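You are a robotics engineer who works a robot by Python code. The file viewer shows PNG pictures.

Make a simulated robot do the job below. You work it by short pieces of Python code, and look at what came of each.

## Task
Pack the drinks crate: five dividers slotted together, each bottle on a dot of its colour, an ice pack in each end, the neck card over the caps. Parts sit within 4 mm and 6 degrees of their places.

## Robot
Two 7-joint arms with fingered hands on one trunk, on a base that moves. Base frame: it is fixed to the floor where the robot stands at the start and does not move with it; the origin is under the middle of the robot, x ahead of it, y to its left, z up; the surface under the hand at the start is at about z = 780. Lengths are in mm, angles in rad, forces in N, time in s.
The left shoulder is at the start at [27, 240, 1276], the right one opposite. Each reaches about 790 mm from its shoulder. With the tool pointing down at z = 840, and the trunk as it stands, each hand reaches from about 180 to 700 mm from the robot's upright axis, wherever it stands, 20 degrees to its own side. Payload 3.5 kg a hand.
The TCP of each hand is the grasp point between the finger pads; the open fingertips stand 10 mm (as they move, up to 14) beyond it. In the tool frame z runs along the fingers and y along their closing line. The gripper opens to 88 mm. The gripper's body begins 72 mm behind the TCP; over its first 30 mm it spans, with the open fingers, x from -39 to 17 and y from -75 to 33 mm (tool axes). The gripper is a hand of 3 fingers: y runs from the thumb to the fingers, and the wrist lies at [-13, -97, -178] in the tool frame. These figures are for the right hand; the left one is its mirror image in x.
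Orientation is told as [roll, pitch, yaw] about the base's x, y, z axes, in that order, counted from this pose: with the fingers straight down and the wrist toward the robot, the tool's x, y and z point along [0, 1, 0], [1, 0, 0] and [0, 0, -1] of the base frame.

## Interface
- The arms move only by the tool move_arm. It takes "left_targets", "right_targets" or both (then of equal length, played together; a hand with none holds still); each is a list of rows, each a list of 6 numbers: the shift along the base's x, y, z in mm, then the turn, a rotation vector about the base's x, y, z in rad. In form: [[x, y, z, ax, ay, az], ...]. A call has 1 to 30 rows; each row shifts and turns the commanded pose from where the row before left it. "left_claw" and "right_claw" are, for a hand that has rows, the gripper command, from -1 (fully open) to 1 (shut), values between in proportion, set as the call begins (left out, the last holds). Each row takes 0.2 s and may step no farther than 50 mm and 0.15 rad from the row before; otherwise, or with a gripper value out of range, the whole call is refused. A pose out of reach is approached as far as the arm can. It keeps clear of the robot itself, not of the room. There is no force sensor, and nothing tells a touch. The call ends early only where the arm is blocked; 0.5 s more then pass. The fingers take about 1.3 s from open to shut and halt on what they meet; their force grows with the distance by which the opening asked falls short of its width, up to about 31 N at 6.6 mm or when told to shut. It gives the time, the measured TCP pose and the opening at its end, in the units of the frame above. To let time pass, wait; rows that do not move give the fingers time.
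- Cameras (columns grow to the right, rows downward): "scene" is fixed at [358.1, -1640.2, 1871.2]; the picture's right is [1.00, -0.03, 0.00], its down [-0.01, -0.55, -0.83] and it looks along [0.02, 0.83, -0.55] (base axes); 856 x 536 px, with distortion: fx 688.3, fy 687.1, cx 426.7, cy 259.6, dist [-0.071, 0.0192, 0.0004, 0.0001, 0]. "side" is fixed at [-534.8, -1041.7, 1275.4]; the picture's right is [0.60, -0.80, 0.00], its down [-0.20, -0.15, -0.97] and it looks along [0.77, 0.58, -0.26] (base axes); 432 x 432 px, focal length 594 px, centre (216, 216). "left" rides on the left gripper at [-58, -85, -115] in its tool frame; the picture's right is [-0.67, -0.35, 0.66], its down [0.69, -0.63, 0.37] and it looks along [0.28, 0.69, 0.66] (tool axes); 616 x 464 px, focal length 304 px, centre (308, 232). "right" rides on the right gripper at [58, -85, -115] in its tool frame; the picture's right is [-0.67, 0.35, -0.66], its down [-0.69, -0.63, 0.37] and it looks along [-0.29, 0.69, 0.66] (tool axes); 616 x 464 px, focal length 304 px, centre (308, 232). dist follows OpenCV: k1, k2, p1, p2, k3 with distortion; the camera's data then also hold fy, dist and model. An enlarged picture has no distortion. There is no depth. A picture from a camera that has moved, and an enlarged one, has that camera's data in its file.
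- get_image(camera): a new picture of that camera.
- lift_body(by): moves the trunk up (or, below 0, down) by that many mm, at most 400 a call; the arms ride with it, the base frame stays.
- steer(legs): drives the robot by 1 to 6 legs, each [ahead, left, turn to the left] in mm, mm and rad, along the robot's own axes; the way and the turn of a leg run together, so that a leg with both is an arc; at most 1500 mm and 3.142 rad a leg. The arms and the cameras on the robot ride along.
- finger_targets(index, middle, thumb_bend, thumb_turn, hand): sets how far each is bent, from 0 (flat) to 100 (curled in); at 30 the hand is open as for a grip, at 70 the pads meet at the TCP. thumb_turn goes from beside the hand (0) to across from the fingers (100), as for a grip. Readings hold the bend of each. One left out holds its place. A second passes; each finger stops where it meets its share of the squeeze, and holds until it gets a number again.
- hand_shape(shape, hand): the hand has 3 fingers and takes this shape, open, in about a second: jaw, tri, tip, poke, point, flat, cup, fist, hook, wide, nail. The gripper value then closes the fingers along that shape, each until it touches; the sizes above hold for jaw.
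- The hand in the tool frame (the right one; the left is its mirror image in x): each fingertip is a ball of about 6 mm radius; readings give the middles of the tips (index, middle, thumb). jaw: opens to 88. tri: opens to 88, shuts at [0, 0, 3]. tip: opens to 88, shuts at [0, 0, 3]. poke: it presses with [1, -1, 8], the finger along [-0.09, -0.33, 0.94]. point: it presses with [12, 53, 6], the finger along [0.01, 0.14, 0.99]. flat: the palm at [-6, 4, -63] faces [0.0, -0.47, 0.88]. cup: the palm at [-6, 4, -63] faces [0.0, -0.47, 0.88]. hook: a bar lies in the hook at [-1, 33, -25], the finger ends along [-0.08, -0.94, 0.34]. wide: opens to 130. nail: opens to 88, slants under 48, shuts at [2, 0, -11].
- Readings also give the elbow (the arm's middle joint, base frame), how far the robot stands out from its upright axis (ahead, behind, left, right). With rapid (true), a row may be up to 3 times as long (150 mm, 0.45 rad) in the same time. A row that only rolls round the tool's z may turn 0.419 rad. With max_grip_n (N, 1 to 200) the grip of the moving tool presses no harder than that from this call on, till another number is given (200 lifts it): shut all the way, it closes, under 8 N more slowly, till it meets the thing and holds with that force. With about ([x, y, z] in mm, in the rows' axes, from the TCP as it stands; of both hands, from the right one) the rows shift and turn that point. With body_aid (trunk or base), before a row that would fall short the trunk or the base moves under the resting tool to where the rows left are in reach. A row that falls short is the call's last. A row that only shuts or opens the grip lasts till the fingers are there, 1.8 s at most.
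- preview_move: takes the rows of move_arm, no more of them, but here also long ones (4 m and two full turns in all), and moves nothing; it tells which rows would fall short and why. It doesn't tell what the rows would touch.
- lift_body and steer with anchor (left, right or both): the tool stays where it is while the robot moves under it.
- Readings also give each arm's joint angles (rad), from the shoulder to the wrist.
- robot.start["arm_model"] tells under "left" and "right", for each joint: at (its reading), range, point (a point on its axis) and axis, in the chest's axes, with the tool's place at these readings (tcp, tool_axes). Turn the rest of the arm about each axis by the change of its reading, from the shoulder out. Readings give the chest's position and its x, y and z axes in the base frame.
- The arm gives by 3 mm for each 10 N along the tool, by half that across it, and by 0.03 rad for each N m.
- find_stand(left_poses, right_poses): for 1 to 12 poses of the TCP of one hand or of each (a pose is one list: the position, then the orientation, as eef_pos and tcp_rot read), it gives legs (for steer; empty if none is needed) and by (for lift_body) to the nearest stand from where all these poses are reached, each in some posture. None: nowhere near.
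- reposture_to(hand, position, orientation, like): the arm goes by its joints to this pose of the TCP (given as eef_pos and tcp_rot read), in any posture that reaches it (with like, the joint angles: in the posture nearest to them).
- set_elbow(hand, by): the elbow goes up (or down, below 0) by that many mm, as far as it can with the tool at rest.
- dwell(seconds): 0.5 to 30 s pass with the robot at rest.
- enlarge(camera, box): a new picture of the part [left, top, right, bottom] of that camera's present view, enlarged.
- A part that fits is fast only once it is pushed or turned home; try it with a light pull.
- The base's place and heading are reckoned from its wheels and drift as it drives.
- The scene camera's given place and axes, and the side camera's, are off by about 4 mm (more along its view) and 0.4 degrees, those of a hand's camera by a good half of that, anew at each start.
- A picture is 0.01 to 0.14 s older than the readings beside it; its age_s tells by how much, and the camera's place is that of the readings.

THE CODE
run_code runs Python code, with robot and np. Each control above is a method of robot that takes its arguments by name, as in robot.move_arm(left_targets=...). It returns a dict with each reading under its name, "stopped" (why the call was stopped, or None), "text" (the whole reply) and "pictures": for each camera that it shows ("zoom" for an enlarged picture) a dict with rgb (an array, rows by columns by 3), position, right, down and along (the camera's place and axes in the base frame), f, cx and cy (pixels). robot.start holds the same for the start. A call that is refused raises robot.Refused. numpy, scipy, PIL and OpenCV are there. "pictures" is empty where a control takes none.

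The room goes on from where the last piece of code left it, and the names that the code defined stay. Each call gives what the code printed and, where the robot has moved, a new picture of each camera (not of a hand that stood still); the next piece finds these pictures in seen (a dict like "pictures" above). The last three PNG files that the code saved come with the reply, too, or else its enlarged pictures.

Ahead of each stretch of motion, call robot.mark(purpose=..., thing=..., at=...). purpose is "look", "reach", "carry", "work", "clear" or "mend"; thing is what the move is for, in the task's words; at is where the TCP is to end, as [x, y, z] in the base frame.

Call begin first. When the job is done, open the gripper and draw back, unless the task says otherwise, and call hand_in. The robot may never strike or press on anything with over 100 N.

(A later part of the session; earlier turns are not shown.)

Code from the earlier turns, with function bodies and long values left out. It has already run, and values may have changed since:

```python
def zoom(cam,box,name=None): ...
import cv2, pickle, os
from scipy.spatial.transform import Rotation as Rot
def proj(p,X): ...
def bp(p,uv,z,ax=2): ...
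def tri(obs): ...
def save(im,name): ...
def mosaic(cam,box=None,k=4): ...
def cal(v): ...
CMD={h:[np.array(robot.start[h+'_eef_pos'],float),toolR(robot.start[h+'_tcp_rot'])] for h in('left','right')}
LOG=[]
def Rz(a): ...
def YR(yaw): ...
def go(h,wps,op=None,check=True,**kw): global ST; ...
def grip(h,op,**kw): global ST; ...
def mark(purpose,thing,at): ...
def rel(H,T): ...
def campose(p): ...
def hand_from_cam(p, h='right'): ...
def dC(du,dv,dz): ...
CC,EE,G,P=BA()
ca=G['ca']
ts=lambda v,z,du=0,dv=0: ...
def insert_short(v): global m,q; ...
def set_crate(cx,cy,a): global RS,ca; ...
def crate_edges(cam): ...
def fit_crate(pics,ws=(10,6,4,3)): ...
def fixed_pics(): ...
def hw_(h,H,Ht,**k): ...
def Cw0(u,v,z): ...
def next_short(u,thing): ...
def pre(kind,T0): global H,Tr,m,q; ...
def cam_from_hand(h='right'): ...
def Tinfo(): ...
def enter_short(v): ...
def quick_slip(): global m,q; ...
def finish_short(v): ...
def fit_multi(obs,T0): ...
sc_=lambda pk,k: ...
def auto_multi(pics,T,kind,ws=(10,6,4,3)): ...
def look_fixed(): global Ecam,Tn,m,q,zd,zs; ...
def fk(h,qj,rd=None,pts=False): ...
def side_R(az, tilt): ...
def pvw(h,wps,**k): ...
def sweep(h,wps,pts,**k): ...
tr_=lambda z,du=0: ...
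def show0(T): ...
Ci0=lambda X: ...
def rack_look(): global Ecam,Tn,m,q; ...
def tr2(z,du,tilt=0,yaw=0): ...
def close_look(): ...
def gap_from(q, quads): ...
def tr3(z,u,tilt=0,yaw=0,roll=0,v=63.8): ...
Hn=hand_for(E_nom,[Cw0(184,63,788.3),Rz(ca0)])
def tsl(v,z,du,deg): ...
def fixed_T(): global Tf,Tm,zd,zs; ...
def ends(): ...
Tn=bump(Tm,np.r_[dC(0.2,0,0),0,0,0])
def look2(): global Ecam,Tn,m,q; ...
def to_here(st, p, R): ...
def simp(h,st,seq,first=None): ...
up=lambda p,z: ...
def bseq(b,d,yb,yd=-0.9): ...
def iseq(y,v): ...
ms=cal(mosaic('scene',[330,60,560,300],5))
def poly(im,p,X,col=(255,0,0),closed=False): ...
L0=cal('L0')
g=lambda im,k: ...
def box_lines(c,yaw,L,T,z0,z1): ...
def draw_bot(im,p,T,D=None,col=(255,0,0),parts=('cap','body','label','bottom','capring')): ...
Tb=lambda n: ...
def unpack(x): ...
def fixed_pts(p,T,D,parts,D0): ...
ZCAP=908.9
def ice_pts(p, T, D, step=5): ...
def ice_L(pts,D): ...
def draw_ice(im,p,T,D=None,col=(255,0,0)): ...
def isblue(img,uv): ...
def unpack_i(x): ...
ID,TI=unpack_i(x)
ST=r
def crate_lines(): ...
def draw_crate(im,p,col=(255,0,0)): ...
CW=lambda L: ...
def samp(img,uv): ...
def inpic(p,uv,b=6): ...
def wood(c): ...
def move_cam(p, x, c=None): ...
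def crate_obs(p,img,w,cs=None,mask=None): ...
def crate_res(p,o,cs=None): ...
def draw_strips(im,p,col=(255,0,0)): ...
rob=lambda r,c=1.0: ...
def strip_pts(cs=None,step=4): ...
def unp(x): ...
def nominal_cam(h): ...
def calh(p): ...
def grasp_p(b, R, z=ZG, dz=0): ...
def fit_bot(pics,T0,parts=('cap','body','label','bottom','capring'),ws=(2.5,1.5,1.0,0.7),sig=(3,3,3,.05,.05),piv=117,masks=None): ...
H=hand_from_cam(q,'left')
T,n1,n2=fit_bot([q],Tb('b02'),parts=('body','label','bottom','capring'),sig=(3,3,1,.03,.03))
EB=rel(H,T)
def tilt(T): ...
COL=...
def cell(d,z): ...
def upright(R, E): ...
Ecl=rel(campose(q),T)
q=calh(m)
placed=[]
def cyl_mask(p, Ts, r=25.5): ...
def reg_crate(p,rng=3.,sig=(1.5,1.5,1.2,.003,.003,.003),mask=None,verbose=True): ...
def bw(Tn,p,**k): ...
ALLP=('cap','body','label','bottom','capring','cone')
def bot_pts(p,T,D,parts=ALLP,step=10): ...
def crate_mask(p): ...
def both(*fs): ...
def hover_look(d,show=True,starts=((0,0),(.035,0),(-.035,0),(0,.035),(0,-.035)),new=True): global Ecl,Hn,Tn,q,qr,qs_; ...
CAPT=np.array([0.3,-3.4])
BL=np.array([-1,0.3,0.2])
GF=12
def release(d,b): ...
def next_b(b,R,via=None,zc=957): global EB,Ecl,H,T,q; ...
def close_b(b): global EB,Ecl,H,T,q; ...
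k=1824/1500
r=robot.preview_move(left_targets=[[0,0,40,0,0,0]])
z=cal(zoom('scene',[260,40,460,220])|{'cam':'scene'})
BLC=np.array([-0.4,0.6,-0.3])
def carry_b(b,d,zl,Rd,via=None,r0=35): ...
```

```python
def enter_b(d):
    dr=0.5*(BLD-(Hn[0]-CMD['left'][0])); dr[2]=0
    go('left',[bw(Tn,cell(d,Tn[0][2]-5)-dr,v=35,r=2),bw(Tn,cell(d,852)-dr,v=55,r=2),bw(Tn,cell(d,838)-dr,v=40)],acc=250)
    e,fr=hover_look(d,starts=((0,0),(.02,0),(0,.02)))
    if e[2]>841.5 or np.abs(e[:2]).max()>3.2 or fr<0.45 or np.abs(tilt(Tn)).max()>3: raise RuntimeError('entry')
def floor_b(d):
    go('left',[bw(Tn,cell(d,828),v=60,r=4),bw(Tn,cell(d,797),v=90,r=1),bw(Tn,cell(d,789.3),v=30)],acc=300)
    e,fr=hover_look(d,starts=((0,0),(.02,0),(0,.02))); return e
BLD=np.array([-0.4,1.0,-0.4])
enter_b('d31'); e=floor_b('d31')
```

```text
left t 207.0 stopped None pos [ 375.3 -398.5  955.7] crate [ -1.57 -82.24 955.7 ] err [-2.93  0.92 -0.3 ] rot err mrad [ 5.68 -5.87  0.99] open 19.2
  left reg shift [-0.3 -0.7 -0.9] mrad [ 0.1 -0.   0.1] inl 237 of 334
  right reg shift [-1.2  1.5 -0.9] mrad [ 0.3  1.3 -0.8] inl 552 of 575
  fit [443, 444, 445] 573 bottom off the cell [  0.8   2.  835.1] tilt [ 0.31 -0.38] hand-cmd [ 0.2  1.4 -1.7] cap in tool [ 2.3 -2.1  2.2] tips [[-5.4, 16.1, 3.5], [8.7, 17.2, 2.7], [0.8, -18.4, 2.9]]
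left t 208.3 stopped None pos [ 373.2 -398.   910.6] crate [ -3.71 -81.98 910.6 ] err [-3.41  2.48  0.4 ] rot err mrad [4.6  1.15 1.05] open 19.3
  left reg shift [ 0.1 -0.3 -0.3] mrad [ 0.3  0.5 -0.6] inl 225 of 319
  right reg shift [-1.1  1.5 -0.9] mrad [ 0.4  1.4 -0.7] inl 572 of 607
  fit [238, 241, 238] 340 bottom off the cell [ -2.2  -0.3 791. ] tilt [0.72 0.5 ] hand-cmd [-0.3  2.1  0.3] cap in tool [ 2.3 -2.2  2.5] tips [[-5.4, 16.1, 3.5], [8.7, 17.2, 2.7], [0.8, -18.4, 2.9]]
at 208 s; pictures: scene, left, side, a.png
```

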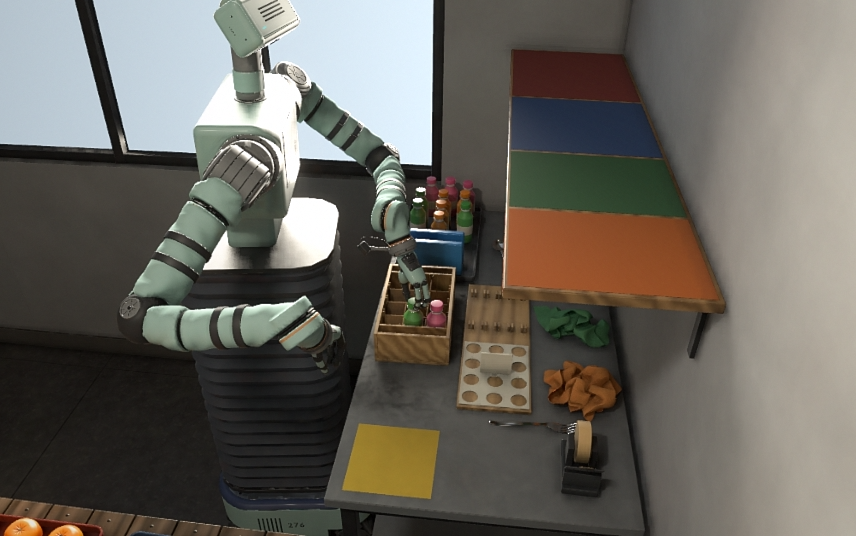

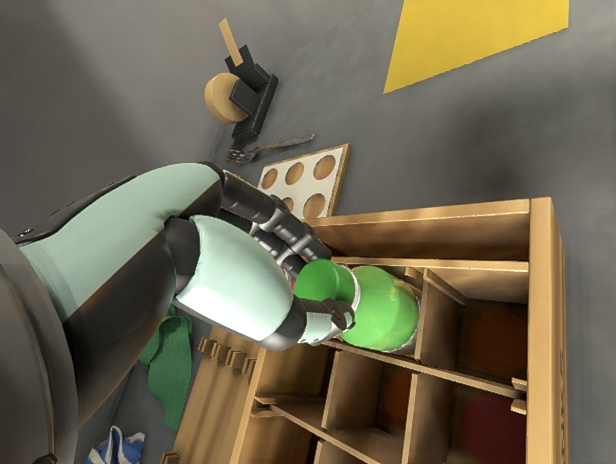

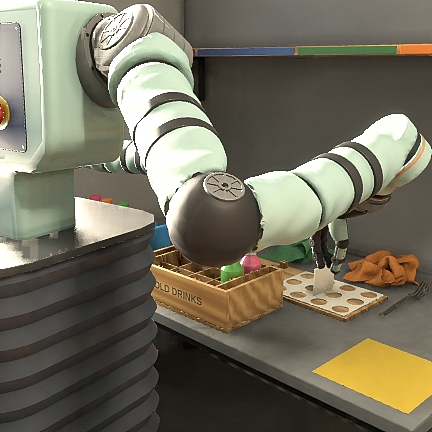

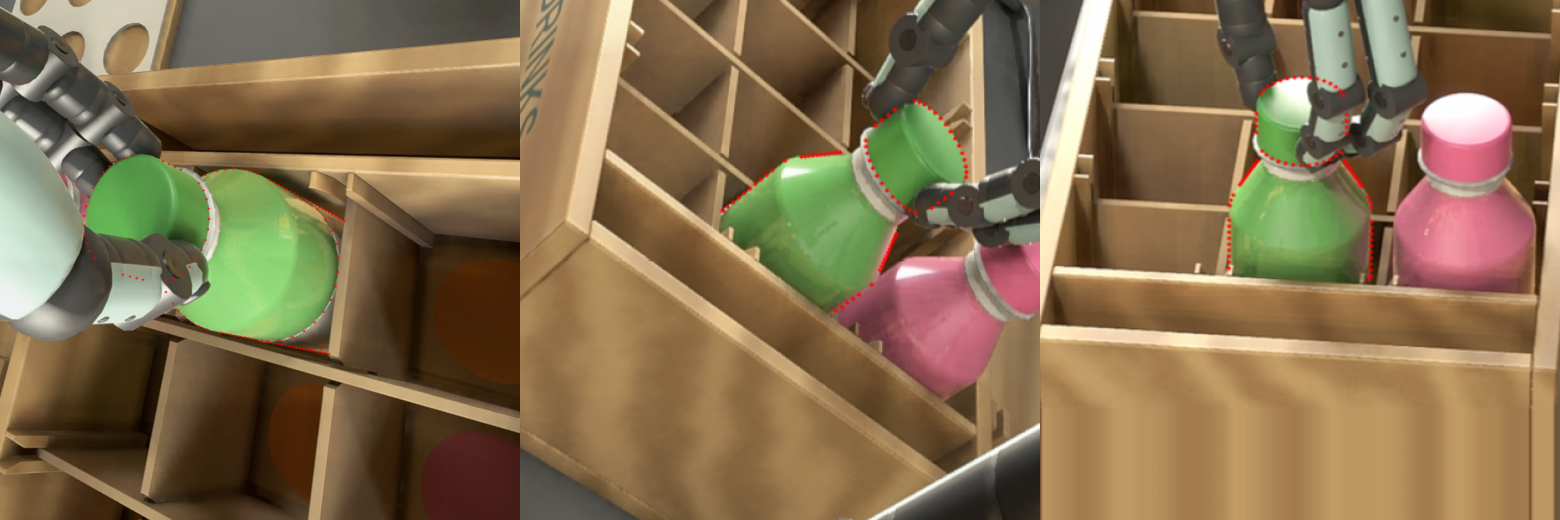

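```python
def rinfo(): print('  hand turn error (deg, crate axes)',np.degrees(Rz(-ca)@Rot.from_matrix(Hn[1]@CMD['left'][1].T).as_rotvec()).round(2),'axis in tool',np.degrees(Hn[1].T@Tn[1][:,2])[:2].round(2))
rinfo()
def seat_b(d):
    p0=CMD['left'][0]; dd=cell(d,Tn[0][2])-Tn[0]; dz=789.0-Tn[0][2]
    go('left',[dict(p=p0+dd+[0,0,min(0,dz+2)*0.5],v=18,r=0.7),dict(p=p0+dd+[0,0,dz],v=18)],acc=150)
    e,fr=hover_look(d,starts=((0,0),(.02,0),(0,.02))); rinfo(); return e
e=seat_b('d31')
if np.hypot(*e[:2])<1.9 and e[2]<790.6:
    release('d31','b00'); CAPT=np.array([1.5,-1.8]); BL=np.array([-2.3,0.3,0.2])
    next_b('b01',YR(-0.4)); close_b('b01')
```

```text
hand turn error (deg, crate axes) [0.34 0.22 0.05] axis in tool [ 0.21 -0.17]
left t 209.0 stopped None pos [ 376.8 -398.6  909.7] crate [ -0.07 -82.16 909.7 ] err [-2.06  1.8   1.55] rot err mrad [4.6  1.15 1.05] open 19.3
  left reg shift [-0.2  1.1 -1.1] mrad [ 0.8  1.4 -0.8] inl 227 of 324
  right reg shift [-0.9  1.2 -0.7] mrad [ 0.2  1.7 -0.3] inl 577 of 610
  fit [243, 244, 245] 343 bottom off the cell [ -0.4   0.4 789.4] tilt [0.87 0.26] hand-cmd [-0.3  2.   0.7] cap in tool [ 2.2 -2.2  2.4] tips [[-5.4, 16.1, 3.5], [8.7, 17.2, 2.7], [-0.6, -18.3, 3.2]]
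  hand turn error (deg, crate axes) [0.36 0.21 0.07] axis in tool [0.16 0.1 ]
left t 210.3 stopped None pos [ 376.3 -397.4  909. ] crate [ -0.7  -81.03 909.  ] err [-2.56  3.    0.85] rot err mrad [6.   1.   3.05] open 38.2
  tips [[-6.2, 27.4, 3.2], [8.5, 26.7, 3.7], [0.2, -28.3, 2.5]]
left t 214.1 stopped None pos [453.8  14.1 906.2] crate [ 29.22 336.63 906.2 ] err [-2.82  1.54  1.8 ] rot err mrad [ 0.92 -0.39 -1.  ] open 41.4
[171.6, 252.7, 1172.4] [0.504, 1.196, -0.937, 1.983, 0.911, -0.869, 0.908]
  before the grip: cap in tool [-1.2 -0.8  3.1] 180 201 true hand-cmd [-2.4  2.8  0.3]
left t 215.4 stopped None pos [453.7  14.3 905.8] crate [ 29.1  336.82 905.8 ] err [-2.92  1.74  1.4 ] rot err mrad [ 0.92 -0.39 -1.  ] open 23.1
  tips [[-5.8, 16.3, 2.9], [9.0, 14.7, 3.7], [1.3, -18.8, 1.6]]
  gripped: tilt [-0.06 -0.28] 182 200 cap in tool [-1.5 -2.3  2.6]
at 215 s; pictures: scene, left, side, a.png, b.png
```

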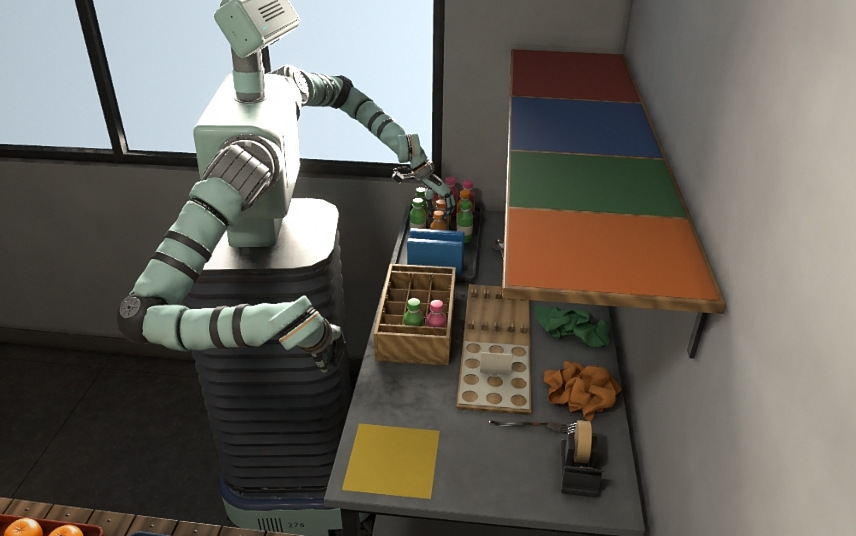

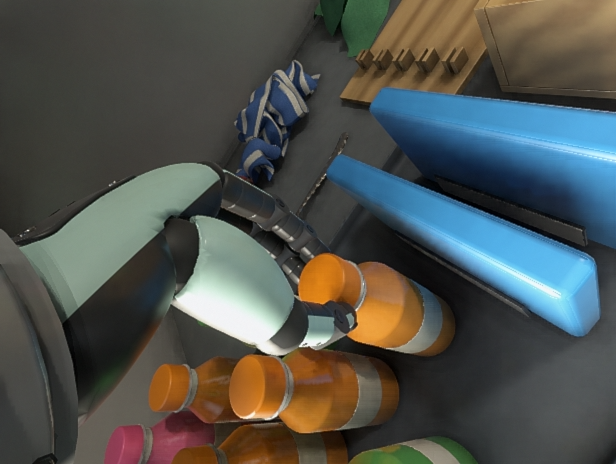

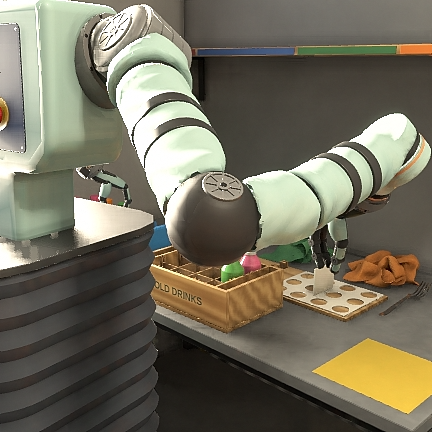

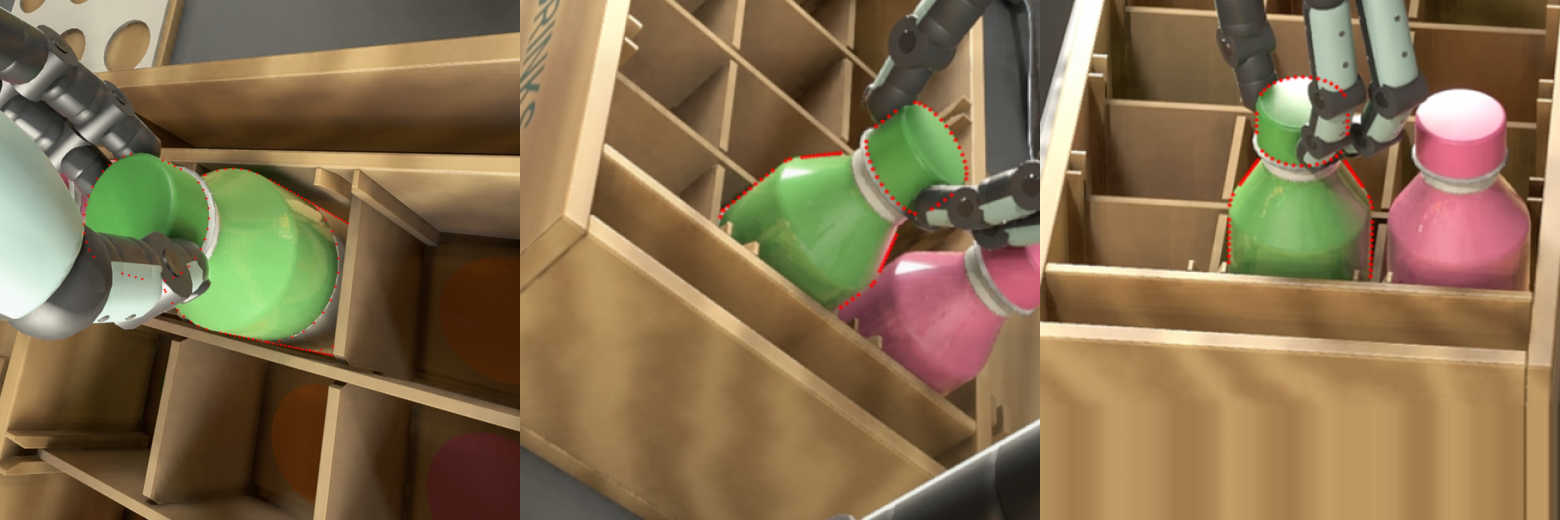

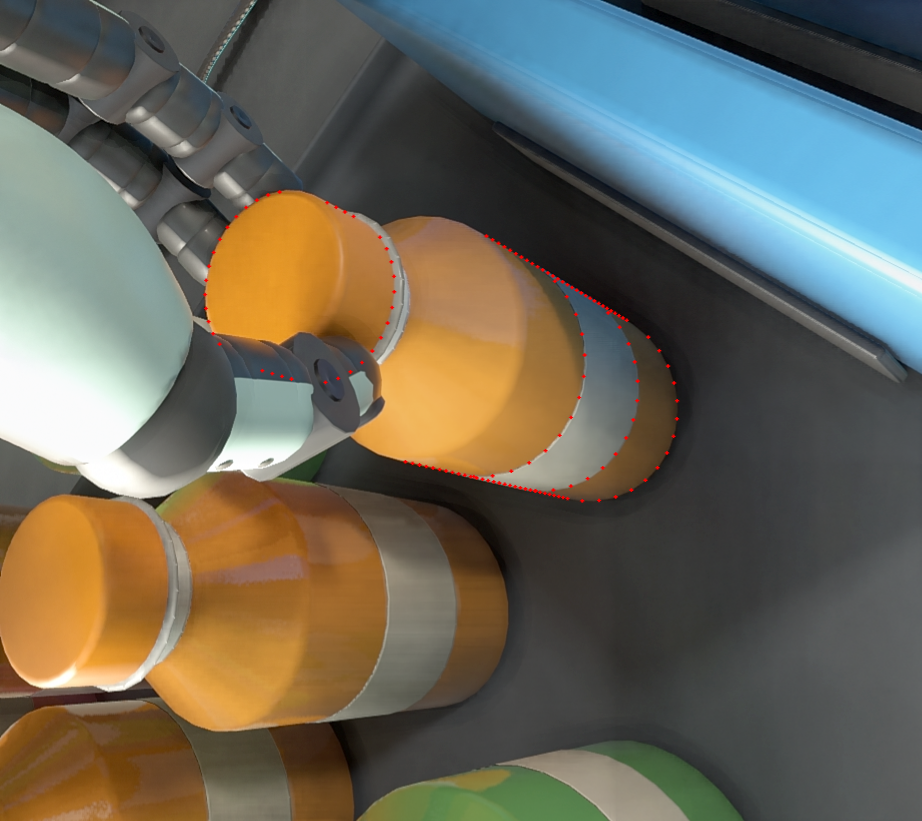

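```python
BLD=np.array([-0.2,1.7,-0.5]); BLC=np.array([-0.6,1.2,0.3]); BL=np.array([-2.5,1.8,0.3])
def floor_b(d):
    k=dC(0.8,0,0)
    go('left',[bw(Tn,cell(d,828)+k/2,v=60,r=4),bw(Tn,cell(d,792.3)+k,v=90)],acc=300)
    e,fr=hover_look(d,starts=((0,0),(.02,0),(0,.02))); rinfo()
    if e[2]>796 or fr<0.45: raise RuntimeError('floor')
def put(b,d):
    global BLD
    e,fr=hover_look(d); rinfo()
    if np.abs(e[:2]).max()>9 or fr<0.5 or e[2]<866: raise RuntimeError('hover')
    enter_b(d); rinfo(); b1=Hn[0]-CMD['left'][0]; floor_b(d); BLD=0.5*BLD+0.25*(b1+Hn[0]-CMD['left'][0])
    e=seat_b(d); return np.hypot(*e[:2])<1.9 and e[2]<790.8
carry_b('b01','d30',1027,YR(-0.9))
ok=put('b01','d30'); print(ok)
```

```text
left t 219.9 stopped None pos [ 327.2 -390.6  988.6] crate [-50.26 -79.89 988.6 ] err [-0.63  1.39 -1.18] rot err mrad [3.71 0.19 3.  ] open 21.7
[332.3, -25.2, 1134.2] [1.086, 0.206, -1.3, 1.955, 1.037, -1.63, 1.459]
  left reg shift [-0.8 -0.8 -1.1] mrad [-0.5  0.4  1.3] inl 257 of 330
  right reg shift [ 0.2 -0.1 -0.7] mrad [-1.2 -0.9  0.8] inl 339 of 362
  fit [507, 507, 507, 505, 509] 638 bottom off the cell [  3.9   1.8 868.9] tilt [-0.74 -0.72] hand-cmd [ 1.8  1.6 -1.8] cap in tool [-1.7 -2.   2.1] tips [[-5.8, 16.3, 2.9], [9.9, 13.9, 2.9], [0.0, -17.7, 2.0]]
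  hand turn error (deg, crate axes) [0.15 0.15 0.12] axis in tool [-1.22 -0.23]
left t 221.2 stopped None pos [ 325.  -388.4  959.3] crate [-52.69 -77.96 959.3 ] err [-1.5   3.64  0.42] rot err mrad [ 7.18 -4.74  2.99] open 21.6
  left reg shift [-0.6 -1.4 -1.1] mrad [-0.9  0.3  0.1] inl 259 of 328
  right reg shift [ 0.1 -0.5 -0.6] mrad [-1.  -0.5  0.6] inl 338 of 365
  fit [428, 420, 430] 559 bottom off the cell [  0.1   2.2 838.4] tilt [-0.26 -0.27] hand-cmd [ 0.6  3.3 -2. ] cap in tool [-1.8 -2.1  1.6] tips [[-5.8, 16.3, 2.9], [9.9, 13.9, 2.9], [0.0, -17.7, 2.0]]
  hand turn error (deg, crate axes) [ 0.41 -0.21  0.13] axis in tool [-1.15 -0.16]
left t 222.4 stopped None pos [ 325.1 -390.6  912.7] crate [-52.34 -80.13 912.7 ] err [-2.43  3.25 -0.09] rot err mrad [3.99 0.94 3.  ] open 21.0
  left reg shift [ 0.  -0.1 -0.4] mrad [ 0.1 -0.  -0.3] inl 214 of 249
  right reg shift [ 0.1 -0.4 -0.7] mrad [-1.1 -1.   0.6] inl 388 of 418
  fit [196, 197, 193] 311 bottom off the cell [ -0.4  -1.  792.5] tilt [-0.07  0.04] hand-cmd [-0.8  2.5 -1.2] cap in tool [-1.8 -2.2  2.1] tips [[-5.8, 16.3, 2.9], [8.7, 15.4, 3.3], [0.6, -17.4, 2.2]]
  hand turn error (deg, crate axes) [0.23 0.04 0.14] axis in tool [-1.48 -0.29]
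left t 223.0 stopped None pos [ 325.8 -391.5  908.7] crate [-51.54 -80.94 908.7 ] err [-2.28  1.41 -0.6 ] rot err mrad [3.99 0.94 3.  ] open 21.1
  left reg shift [-0.7 -0.4 -0.3] mrad [-0.1 -0.5 -0.2] inl 205 of 249
  right reg shift [ 0.1 -0.1 -0.9] mrad [-0.9 -1.1  0.2] inl 402 of 425
  fit [200, 198, 199] 304 bottom off the cell [ -0.1  -0.8 789.6] tilt [0.08 0.19] hand-cmd [-0.6  2.  -0.6] cap in tool [-1.9 -2.2  2.1] tips [[-5.8, 16.3, 2.9], [8.7, 15.4, 3.3], [0.6, -17.4, 2.2]]
  hand turn error (deg, crate axes) [0.19 0.06 0.12] axis in tool [-1.31 -0.27]
True
at 223 s; pictures: scene, left, side, a.png
```

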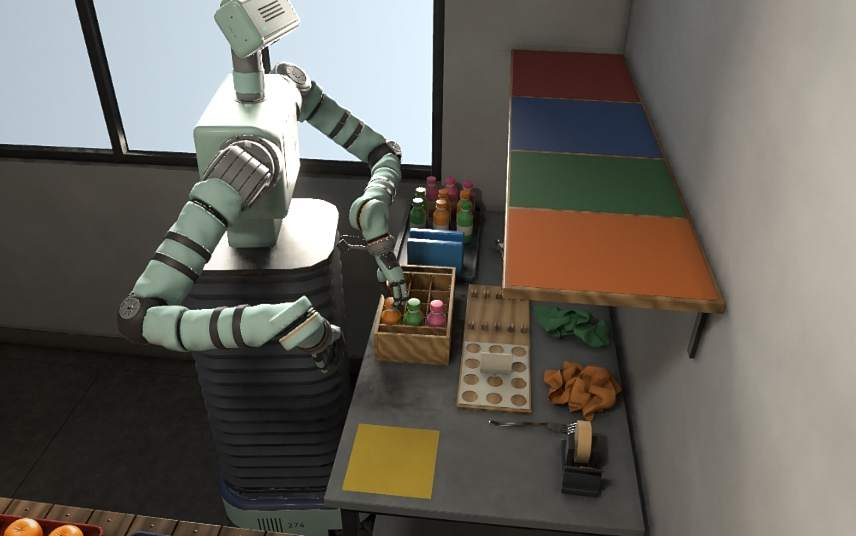

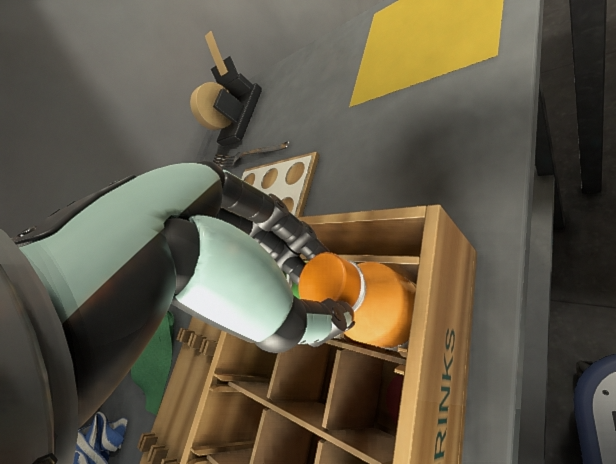

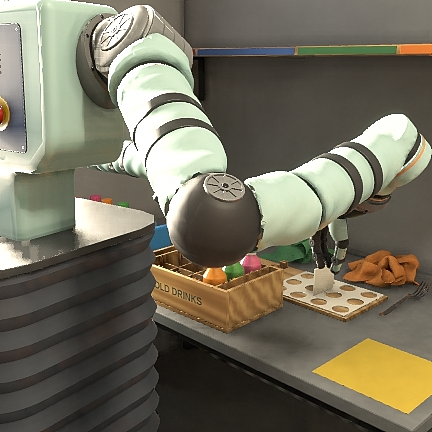

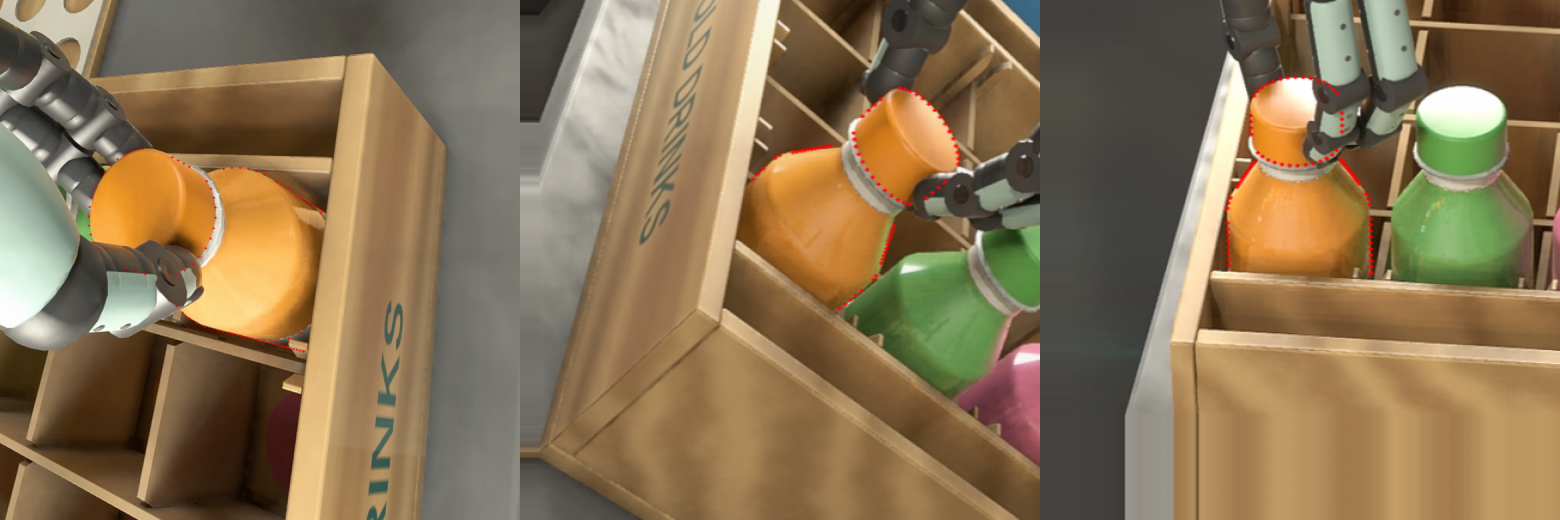

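```python
BLD=np.array([0.0,3.0,-1.0]); BLC=np.array([0.2,2.0,-0.3]); BL=np.array([-2.3,2.5,0.3])
release('d30','b01')
next_b('b12',YR(-0.3)); close_b('b12')
carry_b('b12','d22',1030,YR(-0.9))
ok=put('b12','d22'); print(ok)
```

```text
left t 224.4 stopped None pos [ 325.3 -391.4  908.3] crate [-52.05 -80.9  908.3 ] err [-2.78  1.51 -1.  ] rot err mrad [3.99 0.94 3.  ] open 40.0
  tips [[-4.6, 25.7, 2.3], [9.1, 25.8, 3.1], [0.8, -27.1, 3.7]]
left t 228.7 stopped None pos [531.4  65.2 905.9] crate [100.47 396.27 905.9 ] err [-3.32 -1.14  1.6 ] rot err mrad [-0.66  1.25 -1.  ] open 40.2
[216.7, 240.3, 1204.2] [0.771, 1.189, -1.152, 1.658, 1.098, -0.684, 0.771]
  before the grip: cap in tool [ 3.5 -5.1  3.4] 17 26 true hand-cmd [ 0.3 -0.4  0.8]
left t 230.8 stopped None pos [531.5  65.3 906.1] crate [100.56 396.39 906.1 ] err [-3.22 -1.04  1.8 ] rot err mrad [-0.66  1.25 -1.  ] open 0.0
  tips [[-5.1, -0.4, 3.2], [9.5, 1.6, 2.2], [1.0, -5.5, 1.9]]
  gripped: tilt [ 0.86 -0.85] 11 30 cap in tool [ 3.  -5.4  3.7]
Traceback (most recent call last):
  File "code136", line 3, in <module>
    next_b('b12',YR(-0.3)); close_b('b12')
                            ~~~~~~~^^^^^^^
  File "code130", line 21, in close_b
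    if n1<0.5*n2 or np.abs(tilt(T)).max()>4: raise RuntimeError('grip')
                                             ^^^^^^^^^^^^^^^^^^^^^^^^^^
RuntimeError: grip
at 231 s; pictures: scene, left, side, b.png
```

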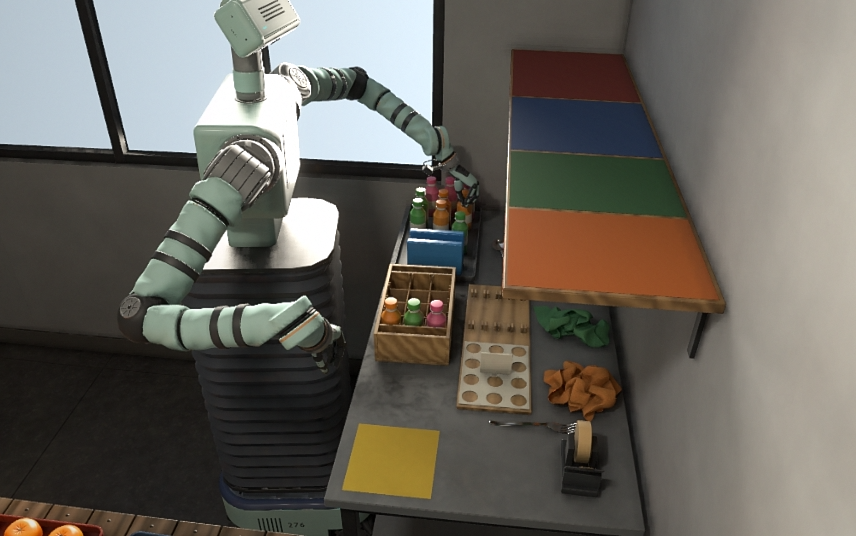

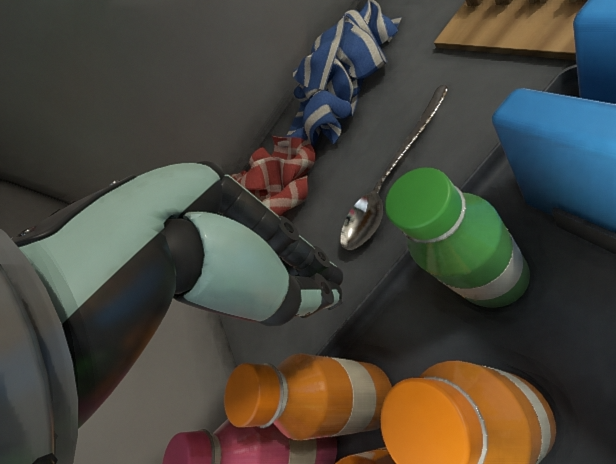

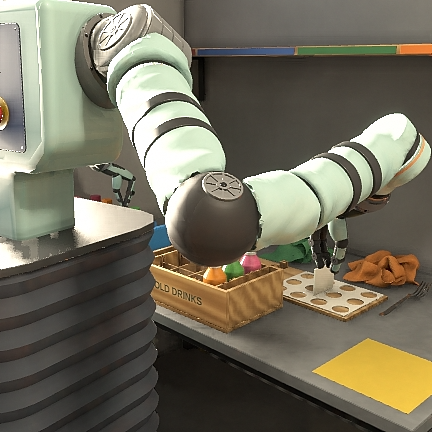

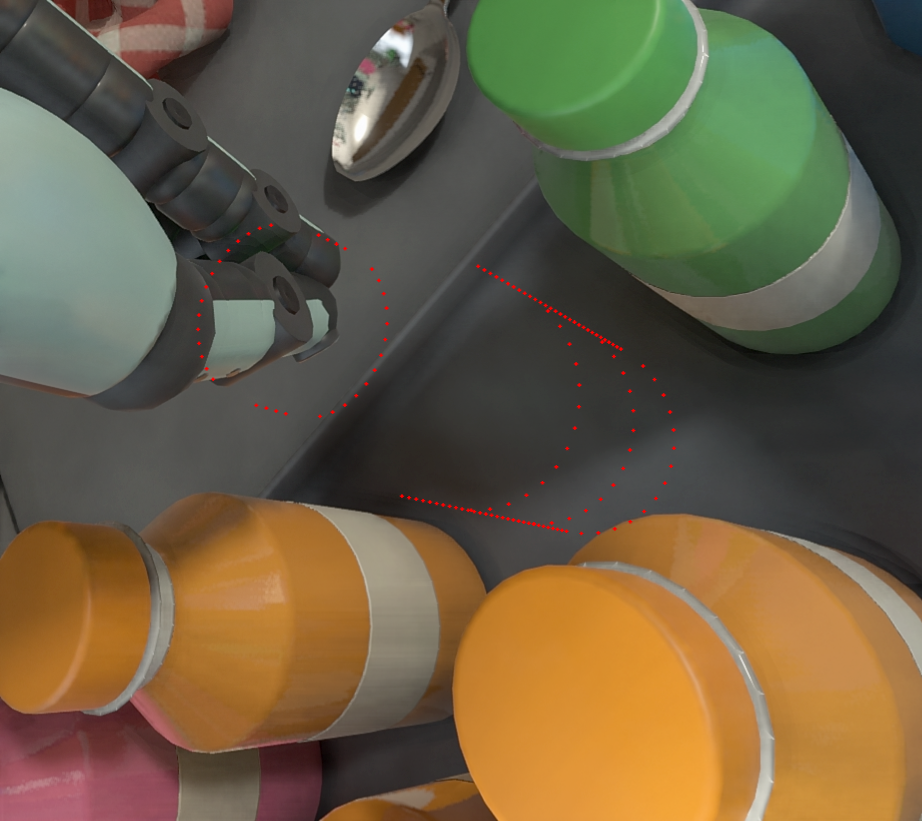

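```python
for l in LOG[-5:]: print(l['time'],l['chest position'],l['chest axes'][0],l['robot x, y, heading'],l['right_eef_pos'],l['left_joint angles'],l['stands out'])
print(ST['text'][:200])
QL=calh(mosaic('left',[140,60,616,464],3)); ZS=move_cam(cal(mosaic('scene',[385,160,500,280],6)),np.array([.3,-.15,-.24,0,0,0]))
uvc=proj(calh({**seen['left'],'cam':'left'}),P['b11']); pl=calh({**seen['left'],'cam':'left'}); X=bp(pl,(419,196),ZCAP); print(X)
P['b12']=X
im=g(QL['rgb'],1.4).copy(); im2=cv2.resize(g(ZS['rgb'],1.3),None,fx=1,fy=1).copy()
rest=['b12','b11','b10','b20','b21','b22','b30','b31','b32']
for n in rest:
    draw_bot(im,QL,Tb(n),parts=('cap','capring','label') if n in('b12','b11','b22') else ('cap',)); draw_bot(im2,ZS,Tb(n),parts=('cap','capring'))
for t in TI: draw_ice(im,QL,t); draw_ice(im2,ZS,t)
save(im,'a.png'); save(cv2.resize(im2,None,fx=1.6,fy=1.6,interpolation=cv2.INTER_CUBIC),'b.png')
```

```text
222.4 [13.9, -250.6, 1275.0] [0.9995, 0.0046, -0.0311] [31.3, -251.3, 0.009] [212.6, -685.4, 988.0] [0.951, 0.194, -1.41, 1.82, 0.813, -1.408, 1.358] [346.0, 241.0, 308.0, 587.0]
223.0 [13.9, -250.5, 1275.0] [0.9995, 0.0046, -0.0311] [31.3, -251.3, 0.009] [212.6, -685.3, 988.0] [0.948, 0.194, -1.414, 1.808, 0.805, -1.395, 1.349] [345.0, 241.0, 308.0, 587.0]
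224.4 [13.8, -250.4, 1275.0] [0.9995, 0.0046, -0.0311] [31.3, -251.3, 0.009] [212.5, -685.3, 988.0] [0.948, 0.194, -1.414, 1.808, 0.805, -1.395, 1.351] [344.0, 241.0, 308.0, 587.0]
228.7 [13.3, -247.9, 1275.1] [0.9995, 0.0046, -0.031] [31.3, -251.3, 0.009] [212.6, -684.5, 988.2] [0.771, 1.189, -1.152, 1.658, 1.098, -0.684, 0.771] [557.0, 241.0, 553.0, 586.0]
230.8 [13.4, -247.9, 1275.1] [0.9995, 0.0046, -0.031] [31.3, -251.3, 0.009] [212.6, -684.5, 988.2] [0.771, 1.19, -1.152, 1.658, 1.098, -0.684, 0.771] [539.0, 241.0, 553.0, 586.0]
time: 230.8
left_eef_pos: [531.5, 65.3, 906.1]
left_tcp_rot: [-0.001, 0.001, -0.301]
left_opening: 0.0
left_shape: jaw
left_bend: [70.0, 72.0, 70.0, 100.0]
left_fingertips: [[-5.1, -0.4, 3.2], [9.5, 1
[511.69  10.77 908.9 ]
at 231 s; pictures: a.png, b.png
```

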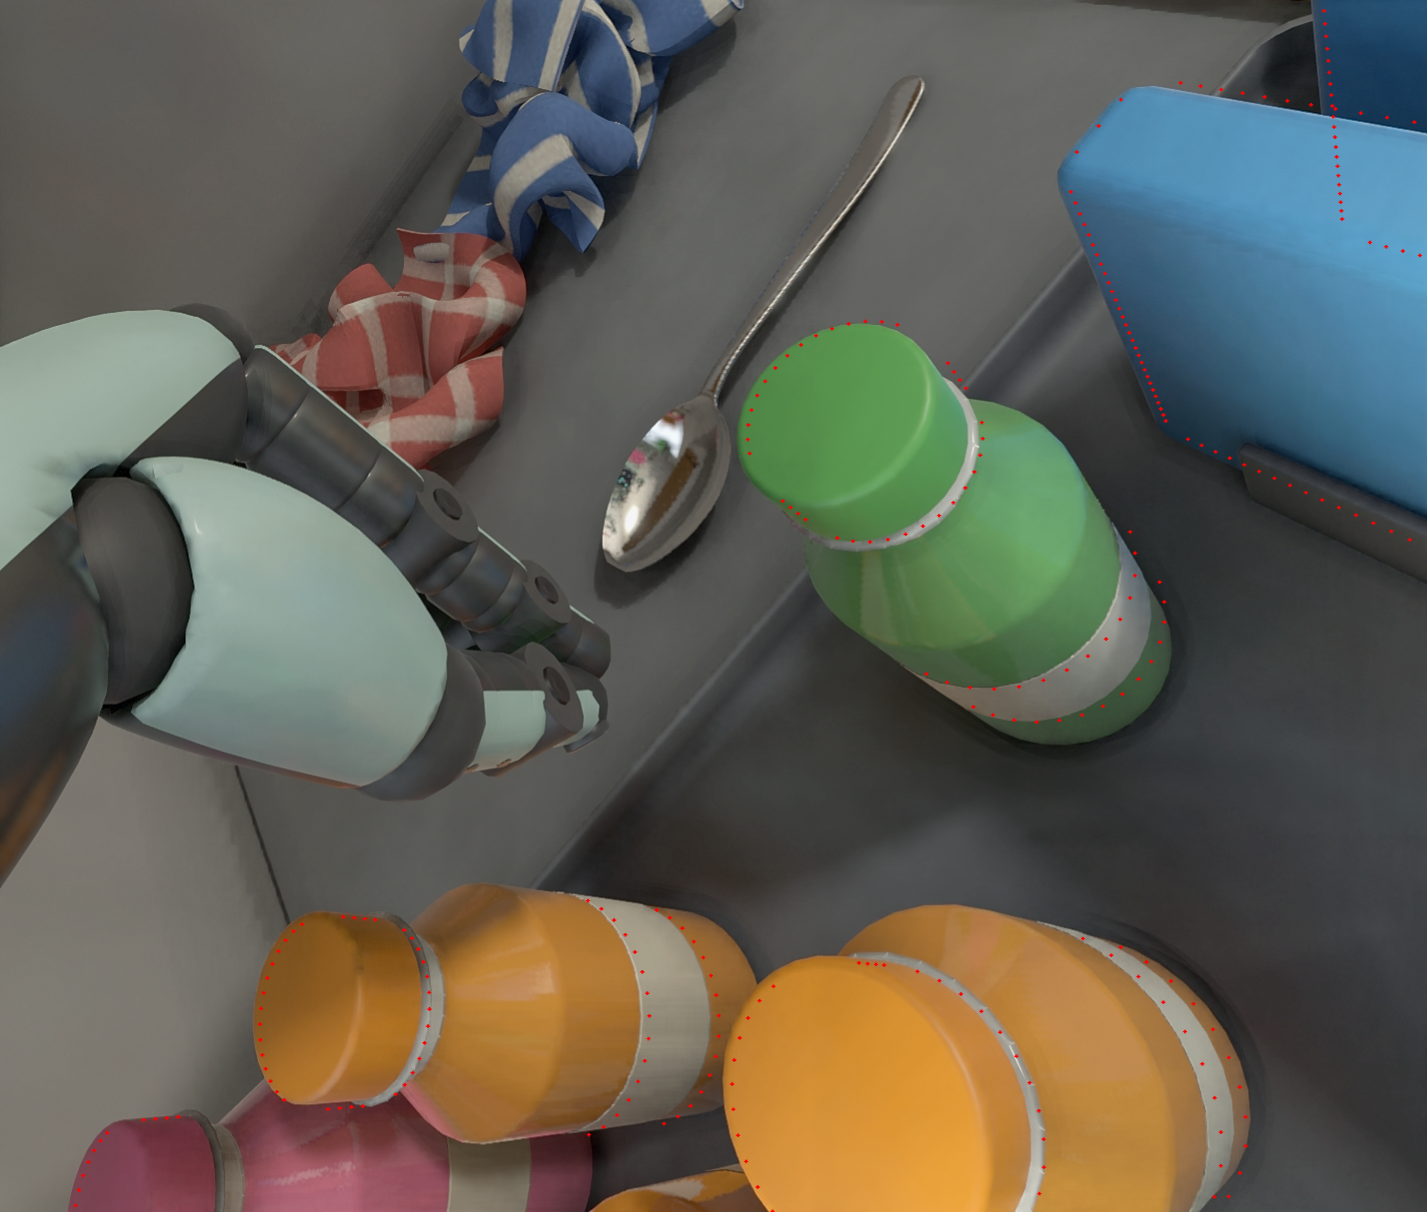

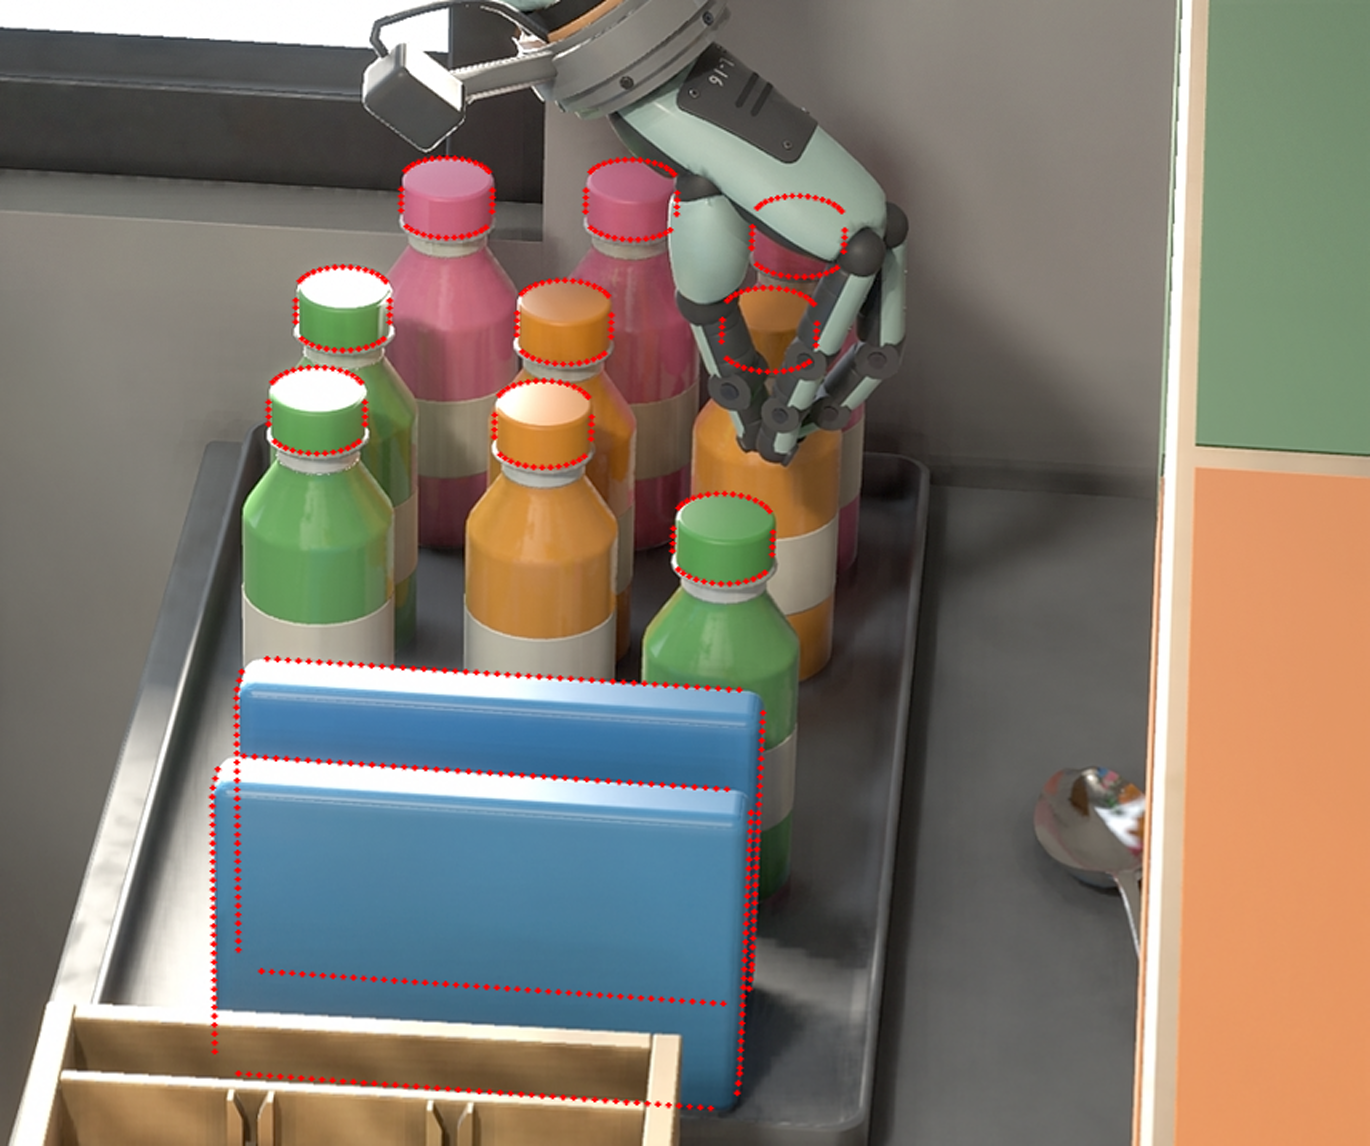

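```python
ZS_=ZS; T,n1,n2=fit_bot([ZS],Tb('b12'),parts=('cap','capring','cone'),sig=(3,.5,.3,.001,.001)); print(T[0],n1,n2)
P['b12']=np.array([T[0][0],T[0][1],908.8]); BL=np.array([-1.5,0.8,0.3])
def over_b(b,R,op=50,zc=962,via=None,purpose='reach'):
    gp=grasp_p(b,R,z=904.6)-BL; p0=CMD['left'][0]; mark(purpose,COL[b]+' bottle',gp)
    far=np.linalg.norm((gp-p0)[:2])>100
    go('left',[dict(p=up(p0,zc if far else 945),v=170,r=28 if far else 18)]+(via or [])+[dict(p=up(gp,zc if far else 945),R=R,r=25 if far else 14),dict(p=gp+[0,0,25],v=90)],op=op); print(ST['left_elbow'],ST['left_joint angles'],ST['stands out'])
def cap_look(b,zt):
    global q,H,T
    q=calh(mosaic('left',[230,190,538,464],3)); H=hand_from_cam(q,'left'); others=[Tb(n) for n in rest if n!=b]
    T,n1,n2=fit_bot([q],Tb(b),parts=ALLP,ws=(4,2.5,1.5,1,.7),sig=(3,3,1,.003,.003),masks=[cyl_mask(q,others,23.5)]); c=rel(H,[T[0]+117*T[1][:,2],np.eye(3)])[0]
    hb=H[0]-CMD['left'][0]-(T[0]-Tb(b)[0]); print('  cap in tool',c.round(1),n1,n2,'true hand-cmd',hb.round(1),'open',ST['left_opening'])
    save(draw_bot(g(q['rgb'],1.3).copy(),q,T),'b.png')
    if n1<90 or n1<0.55*n2: raise RuntimeError('bottle not found')
    return c,hb
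def down_b(b):
    global BL
    c,hb=cap_look(b,27); d=H[1]@(c-[CAPT[0],CAPT[1],2.6]); p0=CMD['left'][0]
    if np.hypot(*d[:2])>8: raise RuntimeError('far off')
    go('left',[dict(p=p0+[d[0],d[1],-5],v=45,r=2),dict(p=p0+d,v=60)],acc=300)
    c,hb=cap_look(b,3); BL=0.6*BL+0.4*hb
    if abs(c[0]-CAPT[0])>3.3 or abs(c[1]-CAPT[1])>3.5 or abs(c[2]-2.6)>2.6: raise RuntimeError('off')
over_b('b12',YR(-0.4),purpose='mend'); cap_look('b12',27)
```

```text
[512.38  10.64 784.83] 71 81
left t 232.2 stopped None pos [514.2   7.2 930.7] crate [ 90.02 336.69 930.7 ] err [-0.75 -0.56  1.4 ] rot err mrad [ 2.37 -2.09 -1.  ] open 49.6
[226.8, 239.2, 1203.7] [0.799, 1.171, -1.136, 1.824, 1.059, -0.815, 0.873] [540.0, 241.0, 549.0, 586.0]
  cap in tool [ 1.3 -3.2 28.2] 189 204 true hand-cmd [-0.5 -0.1  0.7] open 49.6
at 232 s; pictures: scene, left, side, b.png
```

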